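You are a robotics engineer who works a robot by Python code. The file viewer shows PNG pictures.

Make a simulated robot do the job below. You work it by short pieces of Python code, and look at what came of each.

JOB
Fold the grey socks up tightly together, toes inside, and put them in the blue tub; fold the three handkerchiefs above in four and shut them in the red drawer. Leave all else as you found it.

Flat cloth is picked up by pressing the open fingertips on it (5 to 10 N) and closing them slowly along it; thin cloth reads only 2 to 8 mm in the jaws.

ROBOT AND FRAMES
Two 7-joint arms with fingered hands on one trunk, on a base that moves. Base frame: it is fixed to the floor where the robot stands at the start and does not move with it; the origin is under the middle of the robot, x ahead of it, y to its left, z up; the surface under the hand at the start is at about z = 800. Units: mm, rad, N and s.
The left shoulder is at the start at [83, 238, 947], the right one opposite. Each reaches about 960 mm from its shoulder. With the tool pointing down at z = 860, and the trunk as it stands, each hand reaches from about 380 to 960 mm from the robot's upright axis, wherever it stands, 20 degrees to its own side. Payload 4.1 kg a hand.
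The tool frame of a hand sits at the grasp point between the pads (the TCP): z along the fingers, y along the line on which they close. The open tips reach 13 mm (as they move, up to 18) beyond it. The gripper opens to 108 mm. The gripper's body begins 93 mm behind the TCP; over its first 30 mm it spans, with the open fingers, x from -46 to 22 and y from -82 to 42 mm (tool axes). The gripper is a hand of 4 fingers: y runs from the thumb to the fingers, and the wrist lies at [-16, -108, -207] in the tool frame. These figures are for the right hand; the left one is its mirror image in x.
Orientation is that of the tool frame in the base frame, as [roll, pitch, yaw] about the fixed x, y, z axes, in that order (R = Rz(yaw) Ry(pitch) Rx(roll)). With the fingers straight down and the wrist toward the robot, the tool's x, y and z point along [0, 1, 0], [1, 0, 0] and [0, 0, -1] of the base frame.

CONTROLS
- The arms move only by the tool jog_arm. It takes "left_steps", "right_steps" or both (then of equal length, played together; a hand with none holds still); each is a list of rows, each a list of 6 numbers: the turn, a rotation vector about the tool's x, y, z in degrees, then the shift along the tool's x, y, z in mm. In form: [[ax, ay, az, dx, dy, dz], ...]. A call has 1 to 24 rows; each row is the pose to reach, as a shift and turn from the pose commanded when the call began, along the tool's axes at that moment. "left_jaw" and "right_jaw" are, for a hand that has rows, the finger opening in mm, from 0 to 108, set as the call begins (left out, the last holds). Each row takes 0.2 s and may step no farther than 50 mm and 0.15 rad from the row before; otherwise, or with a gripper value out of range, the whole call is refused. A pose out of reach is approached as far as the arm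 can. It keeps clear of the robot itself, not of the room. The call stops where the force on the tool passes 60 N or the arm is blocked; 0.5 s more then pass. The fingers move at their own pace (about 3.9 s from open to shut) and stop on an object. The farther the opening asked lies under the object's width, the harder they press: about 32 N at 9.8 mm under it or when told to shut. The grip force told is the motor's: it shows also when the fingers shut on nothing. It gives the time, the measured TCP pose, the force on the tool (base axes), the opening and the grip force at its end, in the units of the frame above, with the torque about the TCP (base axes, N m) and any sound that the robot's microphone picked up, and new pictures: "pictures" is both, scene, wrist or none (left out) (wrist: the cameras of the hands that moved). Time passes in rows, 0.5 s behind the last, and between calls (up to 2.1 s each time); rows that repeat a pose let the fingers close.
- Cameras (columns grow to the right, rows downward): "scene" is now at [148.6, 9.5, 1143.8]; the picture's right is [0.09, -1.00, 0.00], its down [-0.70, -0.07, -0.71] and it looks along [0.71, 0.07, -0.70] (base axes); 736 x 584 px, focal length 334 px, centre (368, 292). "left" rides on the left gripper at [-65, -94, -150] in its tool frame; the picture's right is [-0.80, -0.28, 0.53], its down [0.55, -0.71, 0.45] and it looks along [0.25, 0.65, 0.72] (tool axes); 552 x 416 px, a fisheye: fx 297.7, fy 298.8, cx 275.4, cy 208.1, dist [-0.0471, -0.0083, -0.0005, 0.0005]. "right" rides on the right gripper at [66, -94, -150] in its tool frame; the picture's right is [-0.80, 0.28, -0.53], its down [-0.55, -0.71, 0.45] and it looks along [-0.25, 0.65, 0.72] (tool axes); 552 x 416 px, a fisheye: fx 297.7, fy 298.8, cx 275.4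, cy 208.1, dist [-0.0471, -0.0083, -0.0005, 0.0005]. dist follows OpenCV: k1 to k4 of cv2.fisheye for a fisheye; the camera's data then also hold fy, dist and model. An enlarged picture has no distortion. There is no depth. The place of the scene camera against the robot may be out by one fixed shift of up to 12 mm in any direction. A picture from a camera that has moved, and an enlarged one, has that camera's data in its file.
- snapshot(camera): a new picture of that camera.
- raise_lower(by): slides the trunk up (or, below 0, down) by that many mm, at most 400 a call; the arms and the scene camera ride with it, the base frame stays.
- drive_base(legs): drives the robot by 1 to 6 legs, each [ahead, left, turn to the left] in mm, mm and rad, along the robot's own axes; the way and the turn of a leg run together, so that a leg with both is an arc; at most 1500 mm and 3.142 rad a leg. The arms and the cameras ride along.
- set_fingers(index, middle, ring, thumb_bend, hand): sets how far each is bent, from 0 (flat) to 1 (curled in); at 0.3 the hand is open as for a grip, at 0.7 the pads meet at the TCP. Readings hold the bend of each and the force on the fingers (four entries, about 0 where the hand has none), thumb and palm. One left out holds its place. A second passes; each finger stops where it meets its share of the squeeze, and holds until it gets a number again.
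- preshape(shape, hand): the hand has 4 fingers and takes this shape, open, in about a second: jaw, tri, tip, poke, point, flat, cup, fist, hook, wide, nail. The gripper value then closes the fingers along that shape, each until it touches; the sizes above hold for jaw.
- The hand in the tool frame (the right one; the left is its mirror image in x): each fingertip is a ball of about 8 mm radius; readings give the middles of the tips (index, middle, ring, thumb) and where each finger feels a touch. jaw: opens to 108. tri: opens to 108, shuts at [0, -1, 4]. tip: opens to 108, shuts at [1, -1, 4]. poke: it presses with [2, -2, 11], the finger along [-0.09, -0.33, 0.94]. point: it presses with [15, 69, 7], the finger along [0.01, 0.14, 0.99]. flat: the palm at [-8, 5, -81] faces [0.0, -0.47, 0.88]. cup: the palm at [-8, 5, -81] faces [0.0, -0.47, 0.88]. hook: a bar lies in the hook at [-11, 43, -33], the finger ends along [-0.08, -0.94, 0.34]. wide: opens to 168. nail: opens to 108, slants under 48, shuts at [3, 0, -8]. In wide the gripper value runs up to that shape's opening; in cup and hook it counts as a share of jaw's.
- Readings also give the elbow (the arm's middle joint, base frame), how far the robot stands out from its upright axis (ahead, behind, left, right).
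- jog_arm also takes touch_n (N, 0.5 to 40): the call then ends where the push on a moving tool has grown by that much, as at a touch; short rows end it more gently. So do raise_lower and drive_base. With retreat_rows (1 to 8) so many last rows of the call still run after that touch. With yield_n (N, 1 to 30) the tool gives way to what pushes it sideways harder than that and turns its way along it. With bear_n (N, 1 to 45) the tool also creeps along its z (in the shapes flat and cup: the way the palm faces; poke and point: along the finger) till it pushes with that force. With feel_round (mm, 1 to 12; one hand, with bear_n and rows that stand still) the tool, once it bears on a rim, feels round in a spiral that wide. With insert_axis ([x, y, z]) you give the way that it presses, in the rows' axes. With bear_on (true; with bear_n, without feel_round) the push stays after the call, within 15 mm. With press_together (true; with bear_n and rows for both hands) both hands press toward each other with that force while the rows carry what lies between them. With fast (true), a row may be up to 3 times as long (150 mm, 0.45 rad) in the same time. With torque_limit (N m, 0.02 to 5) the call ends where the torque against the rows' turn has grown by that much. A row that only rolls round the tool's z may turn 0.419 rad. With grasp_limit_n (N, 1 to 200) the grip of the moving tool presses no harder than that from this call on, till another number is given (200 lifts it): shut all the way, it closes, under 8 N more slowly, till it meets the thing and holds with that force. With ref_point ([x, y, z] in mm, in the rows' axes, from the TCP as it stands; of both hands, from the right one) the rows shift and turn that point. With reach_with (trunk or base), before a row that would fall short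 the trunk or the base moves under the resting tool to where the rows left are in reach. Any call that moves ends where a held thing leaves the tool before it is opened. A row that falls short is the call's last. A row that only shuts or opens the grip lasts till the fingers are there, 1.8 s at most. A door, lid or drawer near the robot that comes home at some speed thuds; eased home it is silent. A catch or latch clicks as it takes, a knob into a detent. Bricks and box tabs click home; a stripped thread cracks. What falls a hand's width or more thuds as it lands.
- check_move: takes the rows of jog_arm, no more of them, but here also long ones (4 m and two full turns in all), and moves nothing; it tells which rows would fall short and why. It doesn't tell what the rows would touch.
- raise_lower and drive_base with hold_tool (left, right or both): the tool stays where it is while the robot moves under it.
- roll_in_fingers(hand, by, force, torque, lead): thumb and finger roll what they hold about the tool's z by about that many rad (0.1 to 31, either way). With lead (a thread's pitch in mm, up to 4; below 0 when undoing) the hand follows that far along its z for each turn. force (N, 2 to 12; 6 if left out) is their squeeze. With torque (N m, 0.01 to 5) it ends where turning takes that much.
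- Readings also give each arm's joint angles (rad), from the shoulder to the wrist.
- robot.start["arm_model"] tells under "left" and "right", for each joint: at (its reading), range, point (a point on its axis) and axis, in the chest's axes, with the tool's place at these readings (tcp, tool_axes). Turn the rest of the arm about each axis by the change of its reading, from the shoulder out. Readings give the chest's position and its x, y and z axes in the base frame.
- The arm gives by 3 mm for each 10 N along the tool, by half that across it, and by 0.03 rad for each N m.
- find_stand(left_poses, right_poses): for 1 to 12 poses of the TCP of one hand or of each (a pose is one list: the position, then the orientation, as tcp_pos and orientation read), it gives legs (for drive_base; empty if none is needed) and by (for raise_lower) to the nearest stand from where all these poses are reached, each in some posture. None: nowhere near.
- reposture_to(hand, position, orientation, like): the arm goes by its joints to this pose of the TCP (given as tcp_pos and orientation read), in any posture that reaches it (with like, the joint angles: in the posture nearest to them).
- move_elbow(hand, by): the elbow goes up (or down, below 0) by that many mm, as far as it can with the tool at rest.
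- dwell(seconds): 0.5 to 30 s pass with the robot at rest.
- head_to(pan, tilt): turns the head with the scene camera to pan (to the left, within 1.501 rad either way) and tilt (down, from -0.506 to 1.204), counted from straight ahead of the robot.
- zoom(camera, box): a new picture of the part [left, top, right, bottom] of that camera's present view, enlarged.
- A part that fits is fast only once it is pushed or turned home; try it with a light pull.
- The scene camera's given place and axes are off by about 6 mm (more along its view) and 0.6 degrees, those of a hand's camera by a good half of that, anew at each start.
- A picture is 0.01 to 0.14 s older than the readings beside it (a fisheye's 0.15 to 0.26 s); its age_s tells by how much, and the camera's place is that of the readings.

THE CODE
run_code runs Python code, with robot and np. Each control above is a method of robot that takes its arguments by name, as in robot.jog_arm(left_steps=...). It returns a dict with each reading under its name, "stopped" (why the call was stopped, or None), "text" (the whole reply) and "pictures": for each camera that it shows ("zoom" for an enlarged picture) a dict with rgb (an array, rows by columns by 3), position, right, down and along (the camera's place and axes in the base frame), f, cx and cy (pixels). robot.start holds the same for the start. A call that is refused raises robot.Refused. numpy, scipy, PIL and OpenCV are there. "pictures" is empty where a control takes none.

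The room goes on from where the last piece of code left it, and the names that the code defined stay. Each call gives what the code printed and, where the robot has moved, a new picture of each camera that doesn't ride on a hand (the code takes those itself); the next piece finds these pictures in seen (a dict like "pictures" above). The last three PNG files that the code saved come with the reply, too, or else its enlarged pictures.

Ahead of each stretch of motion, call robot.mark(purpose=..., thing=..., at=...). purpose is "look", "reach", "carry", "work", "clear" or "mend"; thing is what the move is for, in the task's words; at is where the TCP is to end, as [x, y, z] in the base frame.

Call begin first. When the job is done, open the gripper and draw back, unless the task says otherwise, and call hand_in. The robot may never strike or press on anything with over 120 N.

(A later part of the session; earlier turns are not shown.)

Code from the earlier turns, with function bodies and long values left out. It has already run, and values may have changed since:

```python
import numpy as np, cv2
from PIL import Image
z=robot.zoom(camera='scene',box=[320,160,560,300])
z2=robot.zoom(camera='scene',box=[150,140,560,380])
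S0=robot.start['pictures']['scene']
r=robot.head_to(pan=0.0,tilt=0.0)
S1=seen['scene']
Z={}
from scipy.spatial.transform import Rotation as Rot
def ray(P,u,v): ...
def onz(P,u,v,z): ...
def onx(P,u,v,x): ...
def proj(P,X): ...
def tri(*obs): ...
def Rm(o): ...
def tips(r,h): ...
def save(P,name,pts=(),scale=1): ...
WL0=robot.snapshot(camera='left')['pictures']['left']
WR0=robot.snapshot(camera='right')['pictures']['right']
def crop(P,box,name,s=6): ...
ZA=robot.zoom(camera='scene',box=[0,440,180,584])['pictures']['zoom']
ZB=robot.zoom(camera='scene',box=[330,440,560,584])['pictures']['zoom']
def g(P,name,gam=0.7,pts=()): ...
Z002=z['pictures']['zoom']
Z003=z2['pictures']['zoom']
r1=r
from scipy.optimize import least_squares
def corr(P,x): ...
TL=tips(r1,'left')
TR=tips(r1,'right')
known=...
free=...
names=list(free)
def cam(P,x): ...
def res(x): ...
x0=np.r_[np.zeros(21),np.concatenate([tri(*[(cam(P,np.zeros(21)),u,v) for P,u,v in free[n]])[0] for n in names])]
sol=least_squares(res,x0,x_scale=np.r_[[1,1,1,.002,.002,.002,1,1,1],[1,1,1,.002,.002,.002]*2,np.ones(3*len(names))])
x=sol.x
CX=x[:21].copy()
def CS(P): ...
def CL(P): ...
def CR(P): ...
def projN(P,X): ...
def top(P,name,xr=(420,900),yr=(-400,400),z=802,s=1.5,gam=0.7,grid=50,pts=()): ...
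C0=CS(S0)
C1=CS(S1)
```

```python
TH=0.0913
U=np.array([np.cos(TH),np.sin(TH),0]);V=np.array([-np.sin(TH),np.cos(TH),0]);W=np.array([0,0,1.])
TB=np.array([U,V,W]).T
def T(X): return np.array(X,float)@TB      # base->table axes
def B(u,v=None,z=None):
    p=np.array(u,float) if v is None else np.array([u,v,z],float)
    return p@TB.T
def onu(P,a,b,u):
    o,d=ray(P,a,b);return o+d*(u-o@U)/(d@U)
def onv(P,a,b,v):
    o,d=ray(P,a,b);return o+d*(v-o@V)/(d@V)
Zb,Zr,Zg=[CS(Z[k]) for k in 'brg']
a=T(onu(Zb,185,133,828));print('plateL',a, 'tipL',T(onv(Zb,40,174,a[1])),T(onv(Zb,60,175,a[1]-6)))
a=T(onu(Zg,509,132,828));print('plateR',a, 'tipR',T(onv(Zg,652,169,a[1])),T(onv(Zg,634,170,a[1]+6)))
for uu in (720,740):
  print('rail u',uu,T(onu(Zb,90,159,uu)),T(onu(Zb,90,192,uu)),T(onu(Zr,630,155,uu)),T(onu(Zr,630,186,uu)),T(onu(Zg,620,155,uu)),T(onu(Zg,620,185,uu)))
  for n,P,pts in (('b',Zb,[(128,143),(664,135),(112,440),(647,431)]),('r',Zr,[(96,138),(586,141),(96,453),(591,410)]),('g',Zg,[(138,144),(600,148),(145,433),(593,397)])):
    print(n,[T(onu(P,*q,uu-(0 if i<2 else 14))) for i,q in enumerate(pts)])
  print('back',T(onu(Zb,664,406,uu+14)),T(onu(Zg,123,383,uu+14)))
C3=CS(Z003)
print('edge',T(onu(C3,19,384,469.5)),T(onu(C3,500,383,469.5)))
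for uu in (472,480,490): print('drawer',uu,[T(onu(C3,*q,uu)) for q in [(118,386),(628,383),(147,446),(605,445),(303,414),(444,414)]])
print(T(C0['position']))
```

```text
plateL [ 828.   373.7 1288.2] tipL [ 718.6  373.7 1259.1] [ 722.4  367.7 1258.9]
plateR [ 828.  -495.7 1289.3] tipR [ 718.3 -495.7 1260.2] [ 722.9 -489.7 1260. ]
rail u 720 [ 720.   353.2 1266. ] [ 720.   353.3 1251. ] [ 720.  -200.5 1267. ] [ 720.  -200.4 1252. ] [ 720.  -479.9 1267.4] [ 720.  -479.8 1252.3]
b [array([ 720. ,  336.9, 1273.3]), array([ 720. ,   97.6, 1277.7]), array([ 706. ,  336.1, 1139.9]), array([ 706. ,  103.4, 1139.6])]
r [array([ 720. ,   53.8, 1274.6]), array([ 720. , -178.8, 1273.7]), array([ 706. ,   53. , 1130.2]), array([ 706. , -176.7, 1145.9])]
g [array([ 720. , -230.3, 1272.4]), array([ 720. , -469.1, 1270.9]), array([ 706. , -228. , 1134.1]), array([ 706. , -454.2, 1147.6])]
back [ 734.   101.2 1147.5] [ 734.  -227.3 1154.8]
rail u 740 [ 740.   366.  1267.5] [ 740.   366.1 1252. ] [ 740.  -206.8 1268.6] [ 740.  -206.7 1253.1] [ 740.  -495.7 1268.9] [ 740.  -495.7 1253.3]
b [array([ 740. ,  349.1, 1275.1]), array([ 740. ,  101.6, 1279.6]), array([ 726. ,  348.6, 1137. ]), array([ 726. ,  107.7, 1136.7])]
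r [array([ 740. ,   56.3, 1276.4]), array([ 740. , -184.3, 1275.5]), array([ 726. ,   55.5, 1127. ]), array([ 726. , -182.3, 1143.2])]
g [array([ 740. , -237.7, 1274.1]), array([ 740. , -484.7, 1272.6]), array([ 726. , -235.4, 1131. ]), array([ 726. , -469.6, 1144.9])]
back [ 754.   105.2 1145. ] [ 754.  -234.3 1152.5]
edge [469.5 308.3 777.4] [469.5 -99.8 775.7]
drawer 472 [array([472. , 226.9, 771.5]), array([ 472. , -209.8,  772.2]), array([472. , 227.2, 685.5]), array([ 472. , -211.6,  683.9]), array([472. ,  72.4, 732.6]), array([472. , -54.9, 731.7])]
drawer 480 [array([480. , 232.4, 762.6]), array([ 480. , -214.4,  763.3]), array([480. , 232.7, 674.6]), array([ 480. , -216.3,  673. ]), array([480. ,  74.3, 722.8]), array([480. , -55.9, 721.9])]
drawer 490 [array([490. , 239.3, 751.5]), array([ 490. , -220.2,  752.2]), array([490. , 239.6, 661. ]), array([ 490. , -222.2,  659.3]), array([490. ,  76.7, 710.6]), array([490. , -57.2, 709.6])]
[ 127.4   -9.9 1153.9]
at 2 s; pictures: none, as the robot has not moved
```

```python
from scipy.interpolate import CubicSpline,PchipInterpolator
from scipy.spatial.transform import RotationSpline,Slerp
def RO(phi,pitch=0,lean=0):
    p=np.radians(phi)
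    R=np.array([[-np.sin(p),np.cos(p),0],[np.cos(p),np.sin(p),0],[0,0,-1]]).T
    return R@Rot.from_euler('x',-pitch,degrees=True).as_matrix()@Rot.from_euler('y',lean,degrees=True).as_matrix()
ST={'r':r1}
CMD={h:(np.array(r1[h+'_tcp_pos'],float),Rm(r1[h+'_orientation'])) for h in('left','right')}
def meas(h,r=None):
    r=r or ST['r'];return np.array(r[h+'_tcp_pos'],float),Rm(r[h+'_orientation'])
def torows(h,poses):
    p0,R0=CMD[h]
    return [[float(a) for a in np.r_[np.degrees(Rot.from_matrix(R0.T@R).as_rotvec()),R0.T@(np.array(p,float)-p0)]] for p,R in poses]
def ang(A,Bm): return Rot.from_matrix(A.T@Bm).magnitude()
def curve(start,wps):
    P=[start]+[(np.array(p,float),R) for p,R in wps]
    d=[max(np.linalg.norm(b[0]-a[0]),300*ang(a[1],b[1]),1e-3) for a,b in zip(P,P[1:])]
    s=np.r_[0,np.cumsum(d)]
    f=PchipInterpolator(s,np.array([p for p,_ in P]))
    R0=P[0][1];rv=np.array([Rot.from_matrix(R0.T@R).as_rotvec() for _,R in P]);fr=PchipInterpolator(s,rv)
    return (lambda t:(f(t*s[-1]),R0@Rot.from_rotvec(fr(t*s[-1])).as_matrix())),s[-1]
def ease(n,a=0.22,b=0.3):
    t=np.linspace(0,1,400);v=np.minimum(1,np.minimum((t+.01)/a,(1.01-t)/b));v=np.sin(v*np.pi/2);c=np.cumsum(v);c=(c-c[0])/(c[-1]-c[0])
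    return np.interp(np.arange(1,n+1)/n,t,c)
def plan(L=None,R=None,n=None,step=32):
    cv={h:curve(CMD[h],w) for h,w in(('left',L),('right',R)) if w}
    if n is None: n=max(3,int(np.ceil(max(c[1] for c in cv.values())/step/0.8)))
    return {h:[c[0](t) for t in ease(n)] for h,c in cv.items()}
def show(r,hs=('left','right')):
    print('t',r['clock'],'stopped:',r['stopped'])
    for h in hs:
        print(h,'tcp',r[h+'_tcp_pos'],'F',r[h+'_wrist_force'],'open',r[h+'_opening'],'grip',r[h+'_grasp_force'],'ff',r[h+'_finger forces'],'elb',r[h+'_elbow'],'\n   q',r[h+'_joint angles'])
    std=set(r1.keys())
    for k in r:
        if k not in std: print('  *',k,r[k])
def run(poses,lj=None,rj=None,quiet=False,**kw):
    n=len(next(iter(poses.values())));i=0
    parts=[n] if n<=24 else [len(a) for a in np.array_split(np.arange(n),int(np.ceil(n/24)))]
    for m in parts:
        a={h+'_steps':torows(h,P[i:i+m]) for h,P in poses.items()}
        if lj is not None:a['left_jaw']=lj
        if rj is not None:a['right_jaw']=rj
        r=robot.jog_arm(**a,**kw);ST['r']=r
        for h,P in poses.items():
            pm,Rme=meas(h,r);pc,Rc=P[i+m-1]
            free_=r['stopped'] is None and not any(k in kw for k in('bear_n','yield_n')) and np.linalg.norm(pm-pc)<6 and ang(Rme,Rc)<0.04
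            if free_: CMD[h]=(np.array(pc,float),Rc)
            else:
                F=np.array(r[h+'_wrist_force'],float);fz=F@Rme[:,2]
                CMD[h]=(pm-0.3*fz*Rme[:,2]-0.15*(F-fz*Rme[:,2]),Rc if ang(Rme,Rc)<0.03 else Rme)
        i+=m
        if r['stopped'] is not None: break
    if not quiet: show(r,list(poses))
    return r
def go(L=None,R=None,n=None,step=32,**kw): return run(plan(L,R,n,step),**kw)
def still(hs,n,**kw): return run({h:[CMD[h]]*n for h in hs},**kw)
def chk(poses):
    n=len(next(iter(poses.values())));idx=np.unique(np.linspace(0,n-1,min(n,24)).round().astype(int))
    c=robot.check_move(**{h+'_steps':torows(h,[P[i] for i in idx]) for h,P in poses.items()});print(c['text'])
def sync(r):
    ST['r']=r
    for h in('left','right'):CMD[h]=meas(h,r)
def mark(p,t,at): robot.mark(purpose=p,thing=t,at=[float(round(a)) for a in at])
def zoomat(X,half=90,cam='scene'):
    P=robot.snapshot(camera=cam)['pictures'][cam];u,v=proj(CS(P),X);hh=half*584/736
    u=np.clip(u,half,736-half);v=np.clip(v,hh,584-hh)
    return CS(robot.zoom(camera=cam,box=[int(u-half),int(v-hh),int(u+half),int(v+hh)])['pictures']['zoom'])
mark('look','grey socks',[638,-182,857])
sync(robot.head_to(pan=0.0,tilt=0.58))
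Zs=zoomat([650,-80,800],125)
top(Zs,'a.png',xr=(480,860),yr=(-320,130),z=807,s=2.4)
g(Zs,'b.png')
```

```text
at 3 s; pictures: scene, a.png, b.png
```

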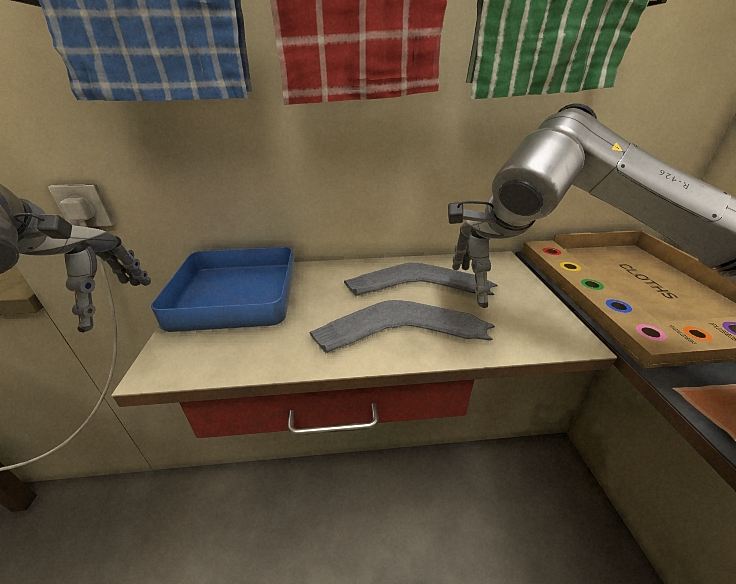

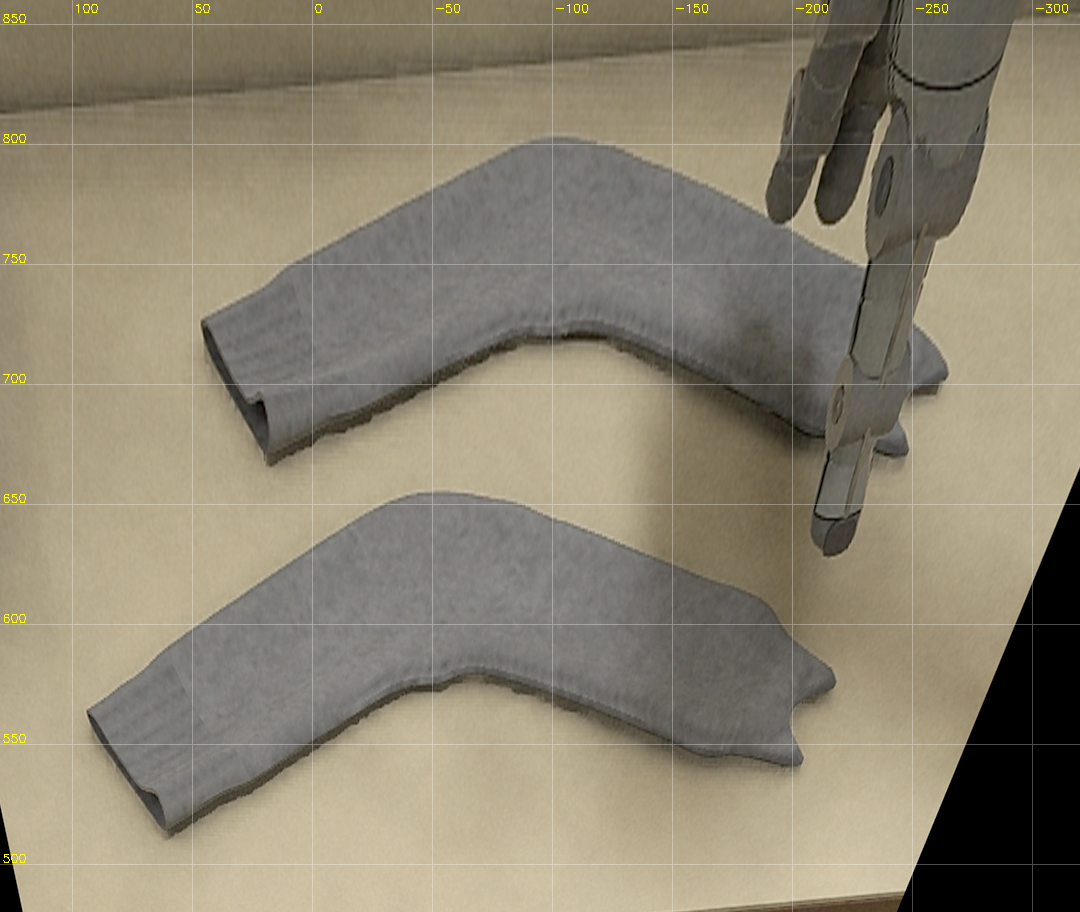

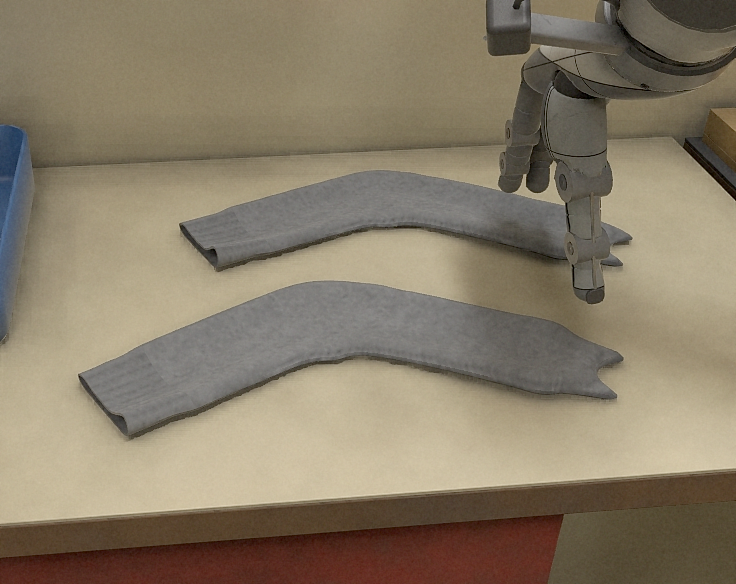

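```python
RL=RO(10,0,-6);RR=RO(-12,0,6)
P=plan(L=[([610,250,915],RO(4,0,-2)),([700,30,885],RO(9,0,-5)),([715,-2,833],RL)],R=[([690,-208,868],RO(-8,0,4)),([712,-218,833],RR)])
chk(P)
mark('reach','far grey sock',[715,-2,833])
r=run(P,lj=40,rj=40)
print(r['left_fingertips'],r['right_fingertips']);print(tips(r,'left'),tips(r,'right'))
Zs=zoomat([700,-100,810],110);g(Zs,'a.png')
save(CL(robot.snapshot(camera='left')['pictures']['left']),'b.png');save(CR(robot.snapshot(camera='right')['pictures']['right']),'c.png')
```

```text
every row is in reach
left fingertips at the last pose, as now bent (base frame): [[776.0, -1.0, 832.0], [773.0, 18.0, 830.0], [770.0, 36.0, 832.0], [653.0, -6.0, 832.0]]
right fingertips at the last pose, as now bent (base frame): [[773.0, -222.0, 831.0], [770.0, -241.0, 829.0], [766.0, -259.0, 831.0], [650.0, -212.0, 831.0]]
t 7.6 stopped: None
left tcp [713.9, -2.8, 834.0] F [-1.2, -0.3, -0.5] open 39.8 grip 0.1 ff [0.0, 0.1, 0.1, 0.1, 0.0, 0.0] elb [466.0, 317.0, 939.0] 
   q [1.426, 0.569, -1.056, 1.731, 0.885, -1.655, 1.532]
right tcp [711.0, -218.9, 833.2] F [0.2, -1.7, 2.0] open 38.8 grip 0.1 ff [0.0, 0.0, 0.0, 0.1, 0.0, 0.1] elb [388.0, -478.0, 947.0] 
   q [1.248, 1.002, -0.752, 1.574, -2.103, 1.501, -2.178]
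  * left joints allow a turn about the tool's z of [2.443, -1.222]
  * right joints allow a turn about the tool's z of [2.269, -0.524]
[[-8.9, 27.9, 4.0], [10.9, 27.4, 3.5], [27.2, 28.5, -0.1], [1.9, -28.0, 3.8]] [[8.1, 28.3, 4.3], [-9.6, 28.2, 3.6], [-27.3, 27.9, 0.0], [-2.5, -28.6, 2.9]]
[[743.   -7.2 831.1]
 [739.2  12.2 829.6]
 [737.4  28.7 831.5]
 [686.1  -6.  829.9]] [[ 740.5 -216.5  829.8]
 [ 736.7 -233.8  828.7]
 [ 732.6 -251.3  830.4]
 [ 682.6 -215.   830. ]]
at 8 s; pictures: scene, a.png, b.png, c.png
```

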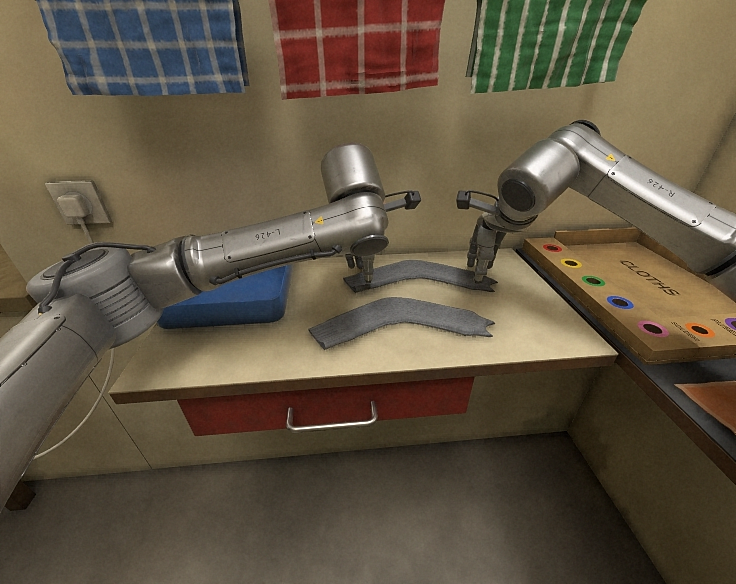

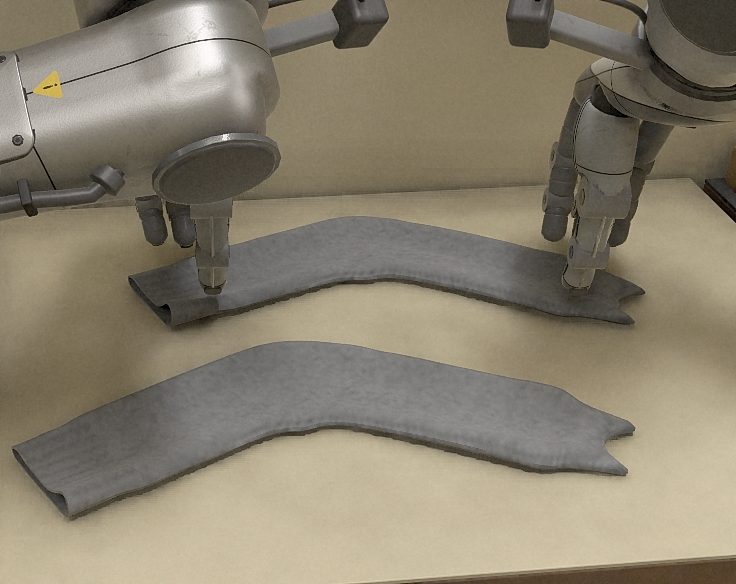

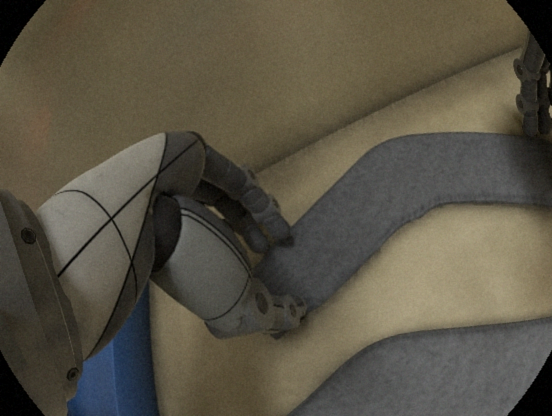

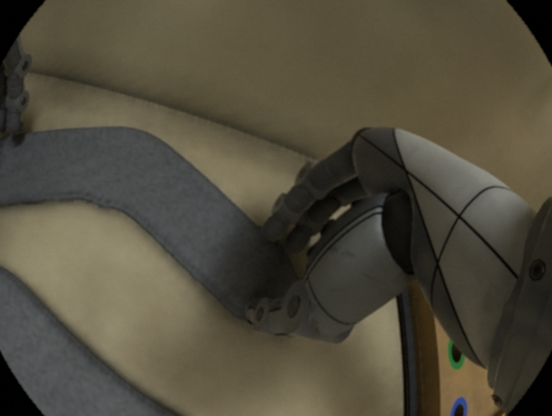

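```python
mark('reach','far grey sock',[718,-2,816])
r=go(L=[([719,-2,819],RL)],R=[([716,-218,819],RR)],n=5,bear_n=7)
print(r['text'])
```

```text
t 9.1 stopped: None
left tcp [718.0, -3.4, 812.6] F [-0.3, 2.8, 13.3] open 40.8 grip 0.0 ff [0.1, 0.0, 0.0, 0.0, 1.5, 0.0] elb [465.0, 316.0, 925.0] 
   q [1.393, 0.557, -1.075, 1.717, 0.843, -1.625, 1.532]
right tcp [714.2, -218.3, 821.7] F [0.1, -2.6, 2.9] open 38.8 grip 0.1 ff [0.0, 0.0, 0.0, 0.0, 0.0, 0.0] elb [389.0, -477.0, 941.0] 
   q [1.232, 0.993, -0.761, 1.566, -2.117, 1.478, -2.178]
  * left_touch [None, None, None, [5.8, -30.9, 12.5]]
  * left joints allow a turn about the tool's z of [2.443, -1.047]
  * right joints allow a turn about the tool's z of [2.269, -0.524]
clock: 9.1
left_tcp_pos: [718.0, -3.4, 812.6]
left_orientation: [3.129, 0.101, 1.739]
left_wrist_force: [-0.3, 2.8, 13.3]
left_wrist_torque: [0.07, 0.0, -0.14]
left_opening: 40.8
left_grasp_force: 0.0
left_shape: jaw
left_bend: [0.55, 0.57, 0.55, 0.55]
left_finger forces: [0.1, 0.0, 0.0, 0.0, 1.5, 0.0]
left_fingertips: [[-8.9, 27.9, 4.0], [10.9, 26.3, 2.6], [27.2, 28.5, -0.1], [2.3, -29.2, 2.6]]
left_touch: [-, -, -, [5.8, -30.9, 12.5]]
left_joint angles: [1.393, 0.557, -1.075, 1.717, 0.843, -1.625, 1.532]
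left_elbow: [465.0, 316.0, 925.0]
right_tcp_pos: [714.2, -218.3, 821.7]
right_orientation: [3.138, -0.105, 1.36]
right_wrist_force: [0.1, -2.6, 2.9]
right_wrist_torque: [0.42, 0.29, 0.48]
right_opening: 38.8
right_grasp_force: 0.1
right_shape: jaw
right_bend: [0.55, 0.55, 0.55, 0.56]
right_finger forces: [0.0, 0.0, 0.0, 0.0, 0.0, 0.0]
right_fingertips: [[8.1, 28.3, 4.3], [-9.6, 28.2, 3.6], [-27.3, 27.9, 0.0], [-2.5, -28.6, 2.9]]
right_joint angles: [1.232, 0.993, -0.761, 1.566, -2.117, 1.478, -2.178]
right_elbow: [389.0, -477.0, 941.0]
left joints allow a turn about the tool's z of: [2.443, -1.047]
right joints allow a turn about the tool's z of: [2.269, -0.524]
trunk travel left (down, up): [-443.0, 497.0]
robot x, y, heading: [-2.9, -2.5, -0.001]
stands out: [780.0, 290.0, 380.0, 560.0]
chest position: [3.1, -0.6, 936.2]
chest axes: [[1.0, 0.0002, -0.0033], [-0.0002, 1.0, 0.0007], [0.0033, -0.0007, 1.0]]
head pan, tilt: [0.0, 0.581]
at 9 s; pictures: scene
```

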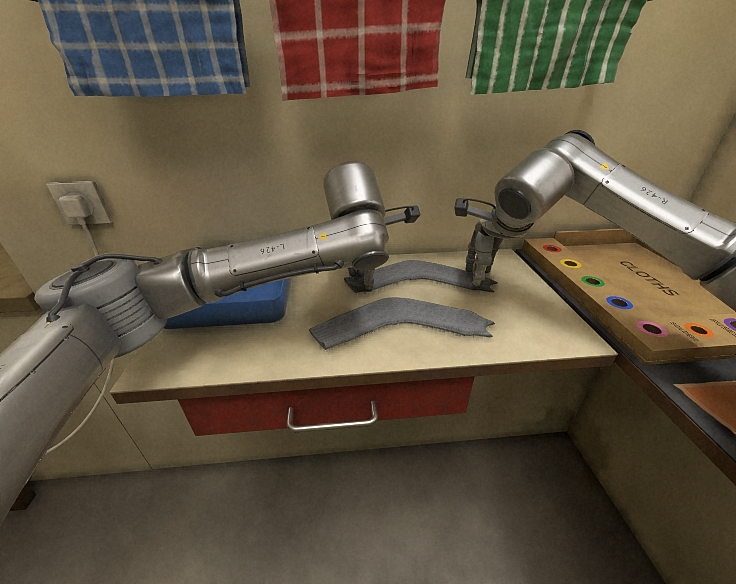

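```python
print(CMD['left'][0],CMD['right'][0])
r=run({'left':[(CMD['left'][0]+[0,0,1],RL)]*6,'right':[(CMD['right'][0]+[1,0,-2],RR)]*6},bear_n=7)
print(r['left_fingertips'],r['right_fingertips'])
Zs=zoomat([700,-100,810],110);g(Zs,'a.png')
```

```text
[718.1  -4.  808.6] [ 714.2 -217.9  820.8]
t 10.5 stopped: None
left tcp [718.0, -3.6, 813.9] F [-3.0, 0.1, 5.9] open 39.4 grip 0.0 ff [0.0, 0.1, 0.0, 0.0, 0.0, 0.0] elb [466.0, 316.0, 925.0] 
   q [1.395, 0.557, -1.075, 1.721, 0.843, -1.628, 1.534]
right tcp [715.8, -217.8, 816.0] F [0.3, -3.3, 3.8] open 38.8 grip 0.0 ff [0.1, 0.0, 0.1, 0.0, 0.0, 0.0] elb [389.0, -476.0, 938.0] 
   q [1.229, 0.99, -0.766, 1.564, -2.122, 1.471, -2.176]
  * left_mean force [-2.23, 1.18, 7.7]
  * right_mean force [-0.08, -2.62, 3.47]
  * left joints allow a turn about the tool's z of [2.443, -1.047]
  * right joints allow a turn about the tool's z of [2.269, -0.524]
[[-8.9, 27.9, 4.0], [10.2, 27.4, 3.7], [27.2, 28.5, -0.1], [1.2, -27.4, 2.6]] [[9.4, 26.8, 4.8], [-9.6, 28.2, 3.6], [-27.3, 27.9, 0.0], [-2.5, -28.6, 2.9]]
at 11 s; pictures: scene, a.png
```

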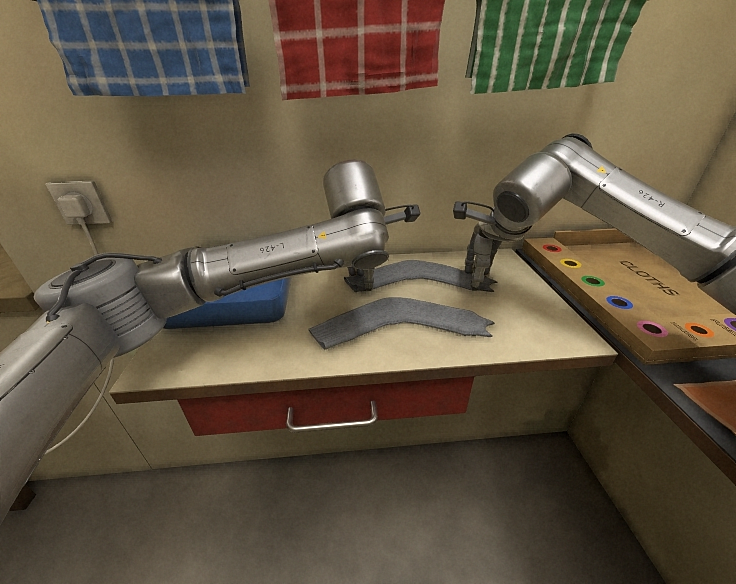

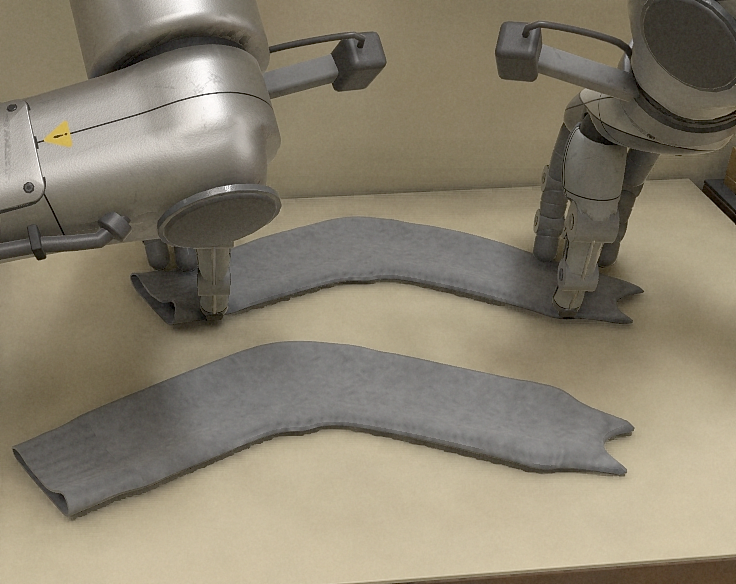

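```python
print(CMD['left'][0],CMD['right'][0])
r=run({'left':[(CMD['left'][0],RL)]*9,'right':[(CMD['right'][0]+[0,0,-2.5],RR)]*9},bear_n=7,lj=0,rj=0)
print(r['left_fingertips'],r['right_fingertips'])
Zs=zoomat([700,-100,810],110);g(Zs,'a.png')
def wz(h,name=None,box=None):
    C=CL if h=='left' else CR
    if box is None: box=[150,160,420,364] if h=='left' else [132,160,402,364]
    P=C(robot.zoom(camera=h,box=box)['pictures']['zoom'])
    if name:g(P,name)
    return P
def ws(h,name=None):
    P=(CL if h=='left' else CR)(robot.snapshot(camera=h)['pictures'][h])
    if name:
        Q=dict(P);Q['rgb']=np.clip((P['rgb']/255.)**.7*255,0,255).astype(np.uint8);save(Q,name,scale=2)
    return P
wz('left','b.png');wz('right','c.png')
```

```text
[718.5  -3.7 812.1] [ 715.8 -217.2  814.8]
t 12.8 stopped: None
left tcp [719.0, -3.3, 813.3] F [1.8, 1.3, 8.4] open 0.0 grip 21.6 ff [0.0, 0.1, 0.0, 0.0, 0.1, 0.0] elb [466.0, 316.0, 925.0] 
   q [1.395, 0.557, -1.073, 1.716, 0.845, -1.625, 1.531]
right tcp [715.8, -217.9, 814.3] F [1.0, -3.2, 5.5] open 0.0 grip 32.2 ff [0.0, 0.1, 0.1, 0.1, 0.0, 0.0] elb [389.0, -476.0, 937.0] 
   q [1.225, 0.99, -0.768, 1.566, -2.126, 1.468, -2.175]
  * left_mean force [0.57, 0.61, 6.53]
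  * right_mean force [-0.11, -3.31, 6.16]
  * left joints allow a turn about the tool's z of [2.443, -1.047]
  * right joints allow a turn about the tool's z of [2.269, -0.524]
[[-10.3, 3.0, 4.2], [10.1, 5.7, 3.1], [26.7, -0.3, 1.1], [0.1, -13.2, 4.3]] [[8.6, 4.7, 4.6], [-10.6, 3.6, 4.0], [-26.8, 0.9, 0.0], [0.7, -9.6, 3.8]]
at 13 s; pictures: scene, a.png, b.png, c.png
```

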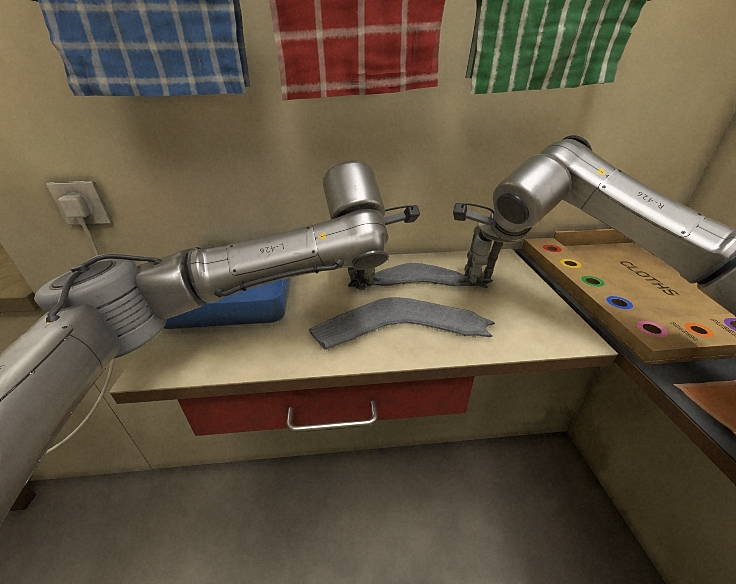

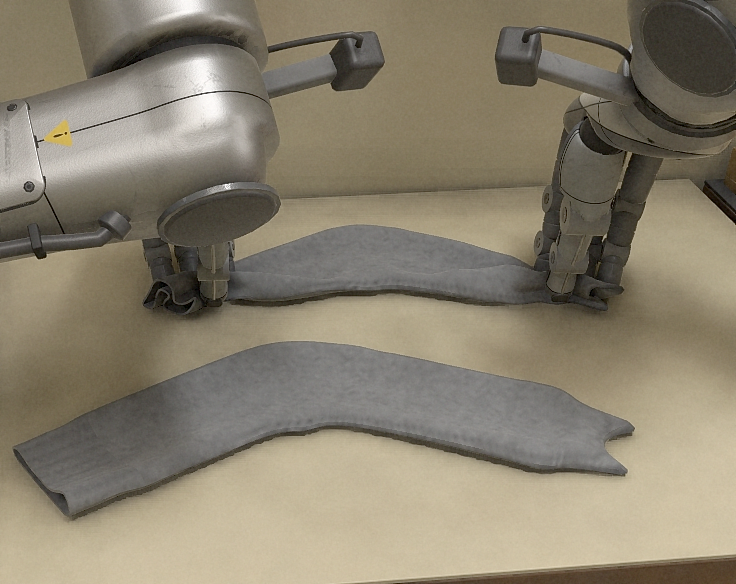

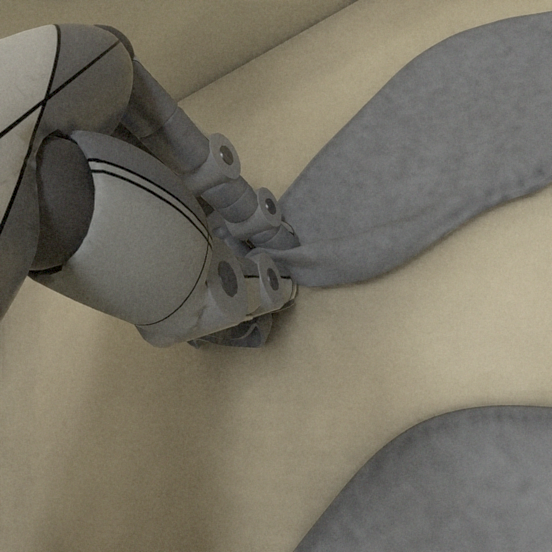

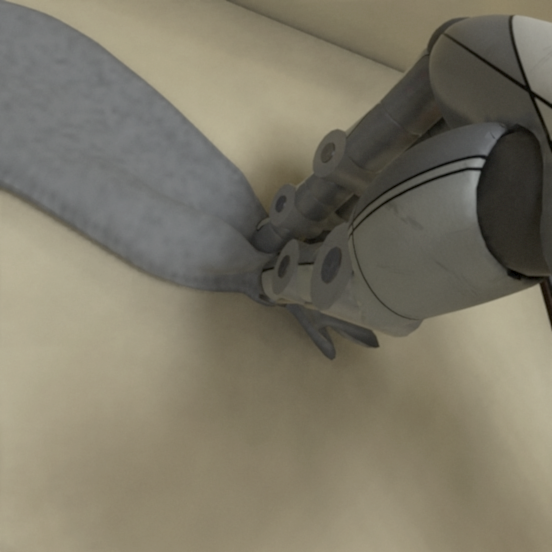

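```python
RL2=RO(16,0,-6);RR2=RO(-7,0,6)
mark('carry','far grey sock onto the near sock',[562,44,828])
r=go(L=[([705,1,862],RO(11,0,-6)),([635,23,893],RO(14,0,-6)),([580,39,858],RL2),([562,44,828],RL2)],
     R=[([704,-213,862],RO(-11,0,6)),([646,-192,893],RO(-9,0,6)),([598,-176,858],RR2),([582,-170,828],RR2)],n=16)
Zs=zoomat([600,-60,810],125);g(Zs,'a.png')
top(Zs,'b.png',xr=(480,760),yr=(-260,130),z=812,s=2.4)
ws('right','c.png');
```

```text
t 17.1 stopped: None
left tcp [561.5, 44.4, 824.3] F [0.3, -0.6, -2.6] open 0.0 grip 32.5 ff [0.0, 0.1, 0.0, 0.0, 0.1, 0.0] elb [435.0, 394.0, 1017.0] 
   q [1.569, 0.841, -1.285, 2.327, 1.082, -1.724, 2.093]
right tcp [582.7, -170.4, 827.2] F [0.8, -2.3, 3.5] open 0.0 grip 32.4 ff [0.0, 0.0, 0.0, 0.0, 0.0, 0.0] elb [367.0, -501.0, 950.0] 
   q [1.211, 1.08, -0.733, 2.012, -2.032, 1.618, -1.918]
  * left joints allow a turn about the tool's z of [4.887, -1.047]
  * right joints allow a turn about the tool's z of [5.411, -0.698]
at 17 s; pictures: scene, a.png, b.png, c.png
```

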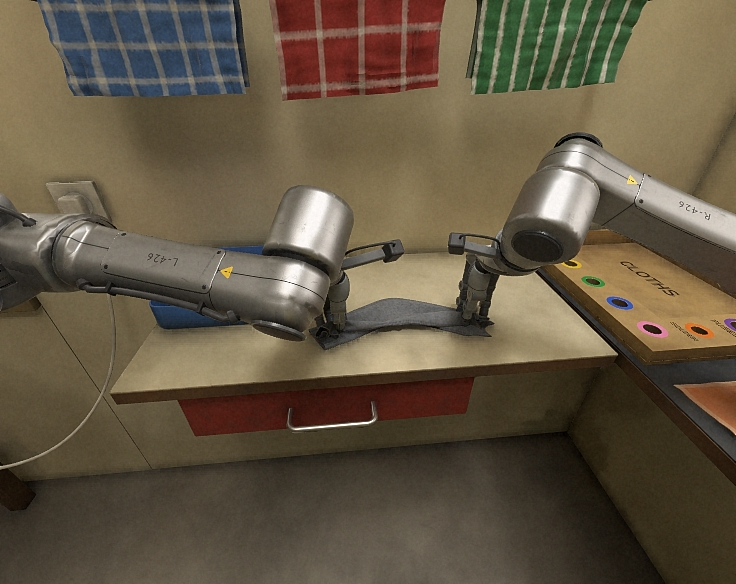

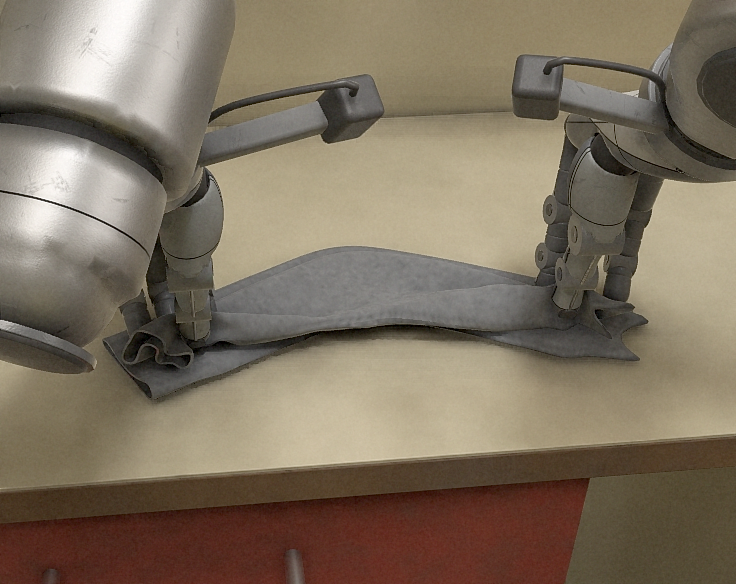

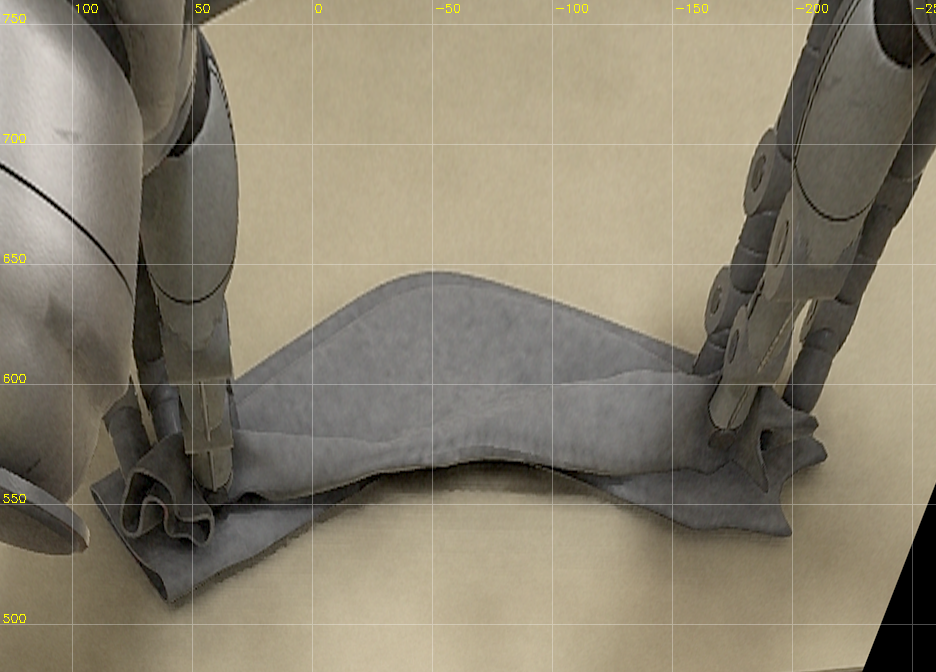

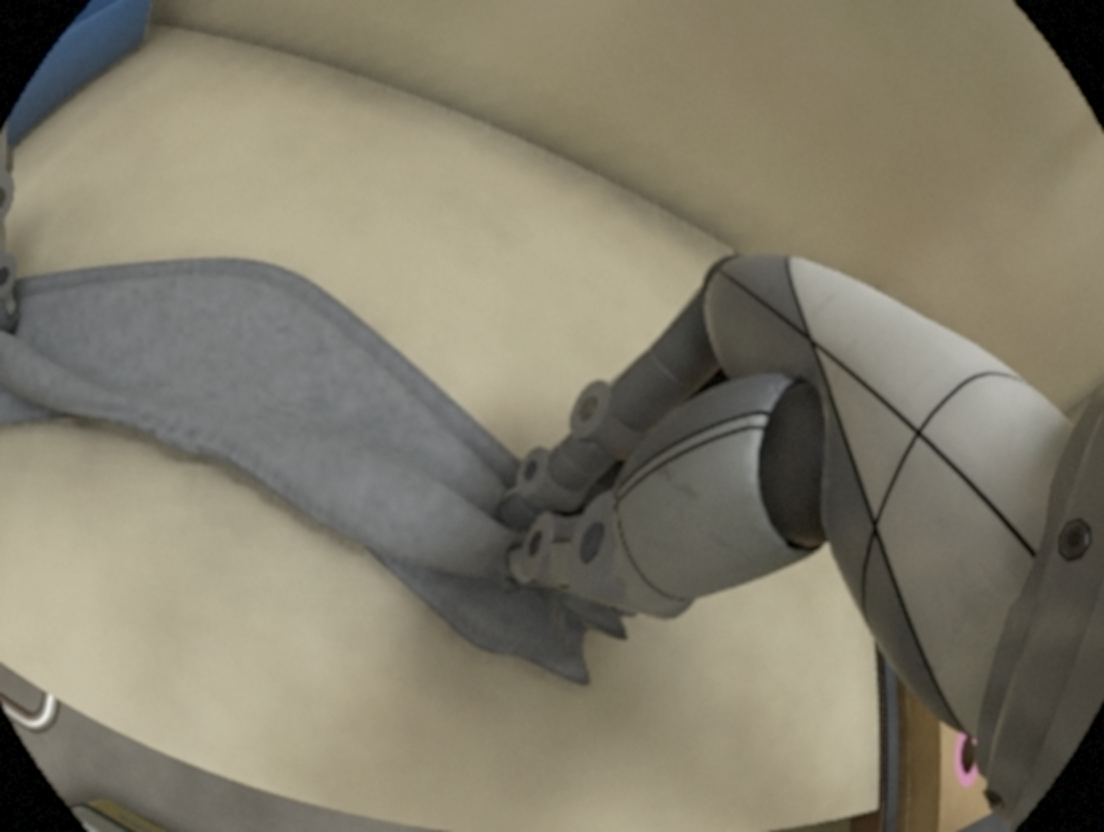

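```python
mark('clear','grey socks',[590,150,890])
Lp=[CMD['left']]*5+plan(L=[([562,48,862],RL2),([585,150,895],RO(10,0,-6))],n=9)['left']
Rp=[CMD['right']]*5+plan(R=[([577,-176,835],RO(-16,0,6))],n=9)['right']
r=run({'left':Lp,'right':Rp},lj=60,rj=64)
Zs=zoomat([600,-60,810],125);g(Zs,'a.png')
top(Zs,'b.png',xr=(480,760),yr=(-260,130),z=810,s=2.4,pts=tips(r,'right'))
ws('right','c.png');print(tips(r,'right'))
```

```text
t 21.9 stopped: None
left tcp [584.6, 149.3, 891.0] F [-1.3, -0.7, -1.6] open 59.2 grip 0.1 ff [0.0, 0.0, 0.0, 0.1, 0.0, 0.0] elb [362.0, 491.0, 1043.0] 
   q [1.546, 1.164, -1.136, 2.323, 1.211, -1.56, 1.71]
right tcp [577.6, -176.5, 834.0] F [0.0, -1.6, 2.8] open 64.9 grip 0.1 ff [0.1, 0.0, 0.0, 0.0, 0.0, 0.0] elb [373.0, -495.0, 958.0] 
   q [1.25, 1.068, -0.745, 2.026, -2.049, 1.73, -1.766]
  * left joints allow a turn about the tool's z of [4.363, -2.269]
  * right joints allow a turn about the tool's z of [5.236, -0.873]
[[ 618.5 -179.3  830.6]
 [ 613.7 -196.   828.6]
 [ 608.  -213.1  830.9]
 [ 537.8 -169.5  830.3]]
at 22 s; pictures: scene, a.png, b.png, c.png
```

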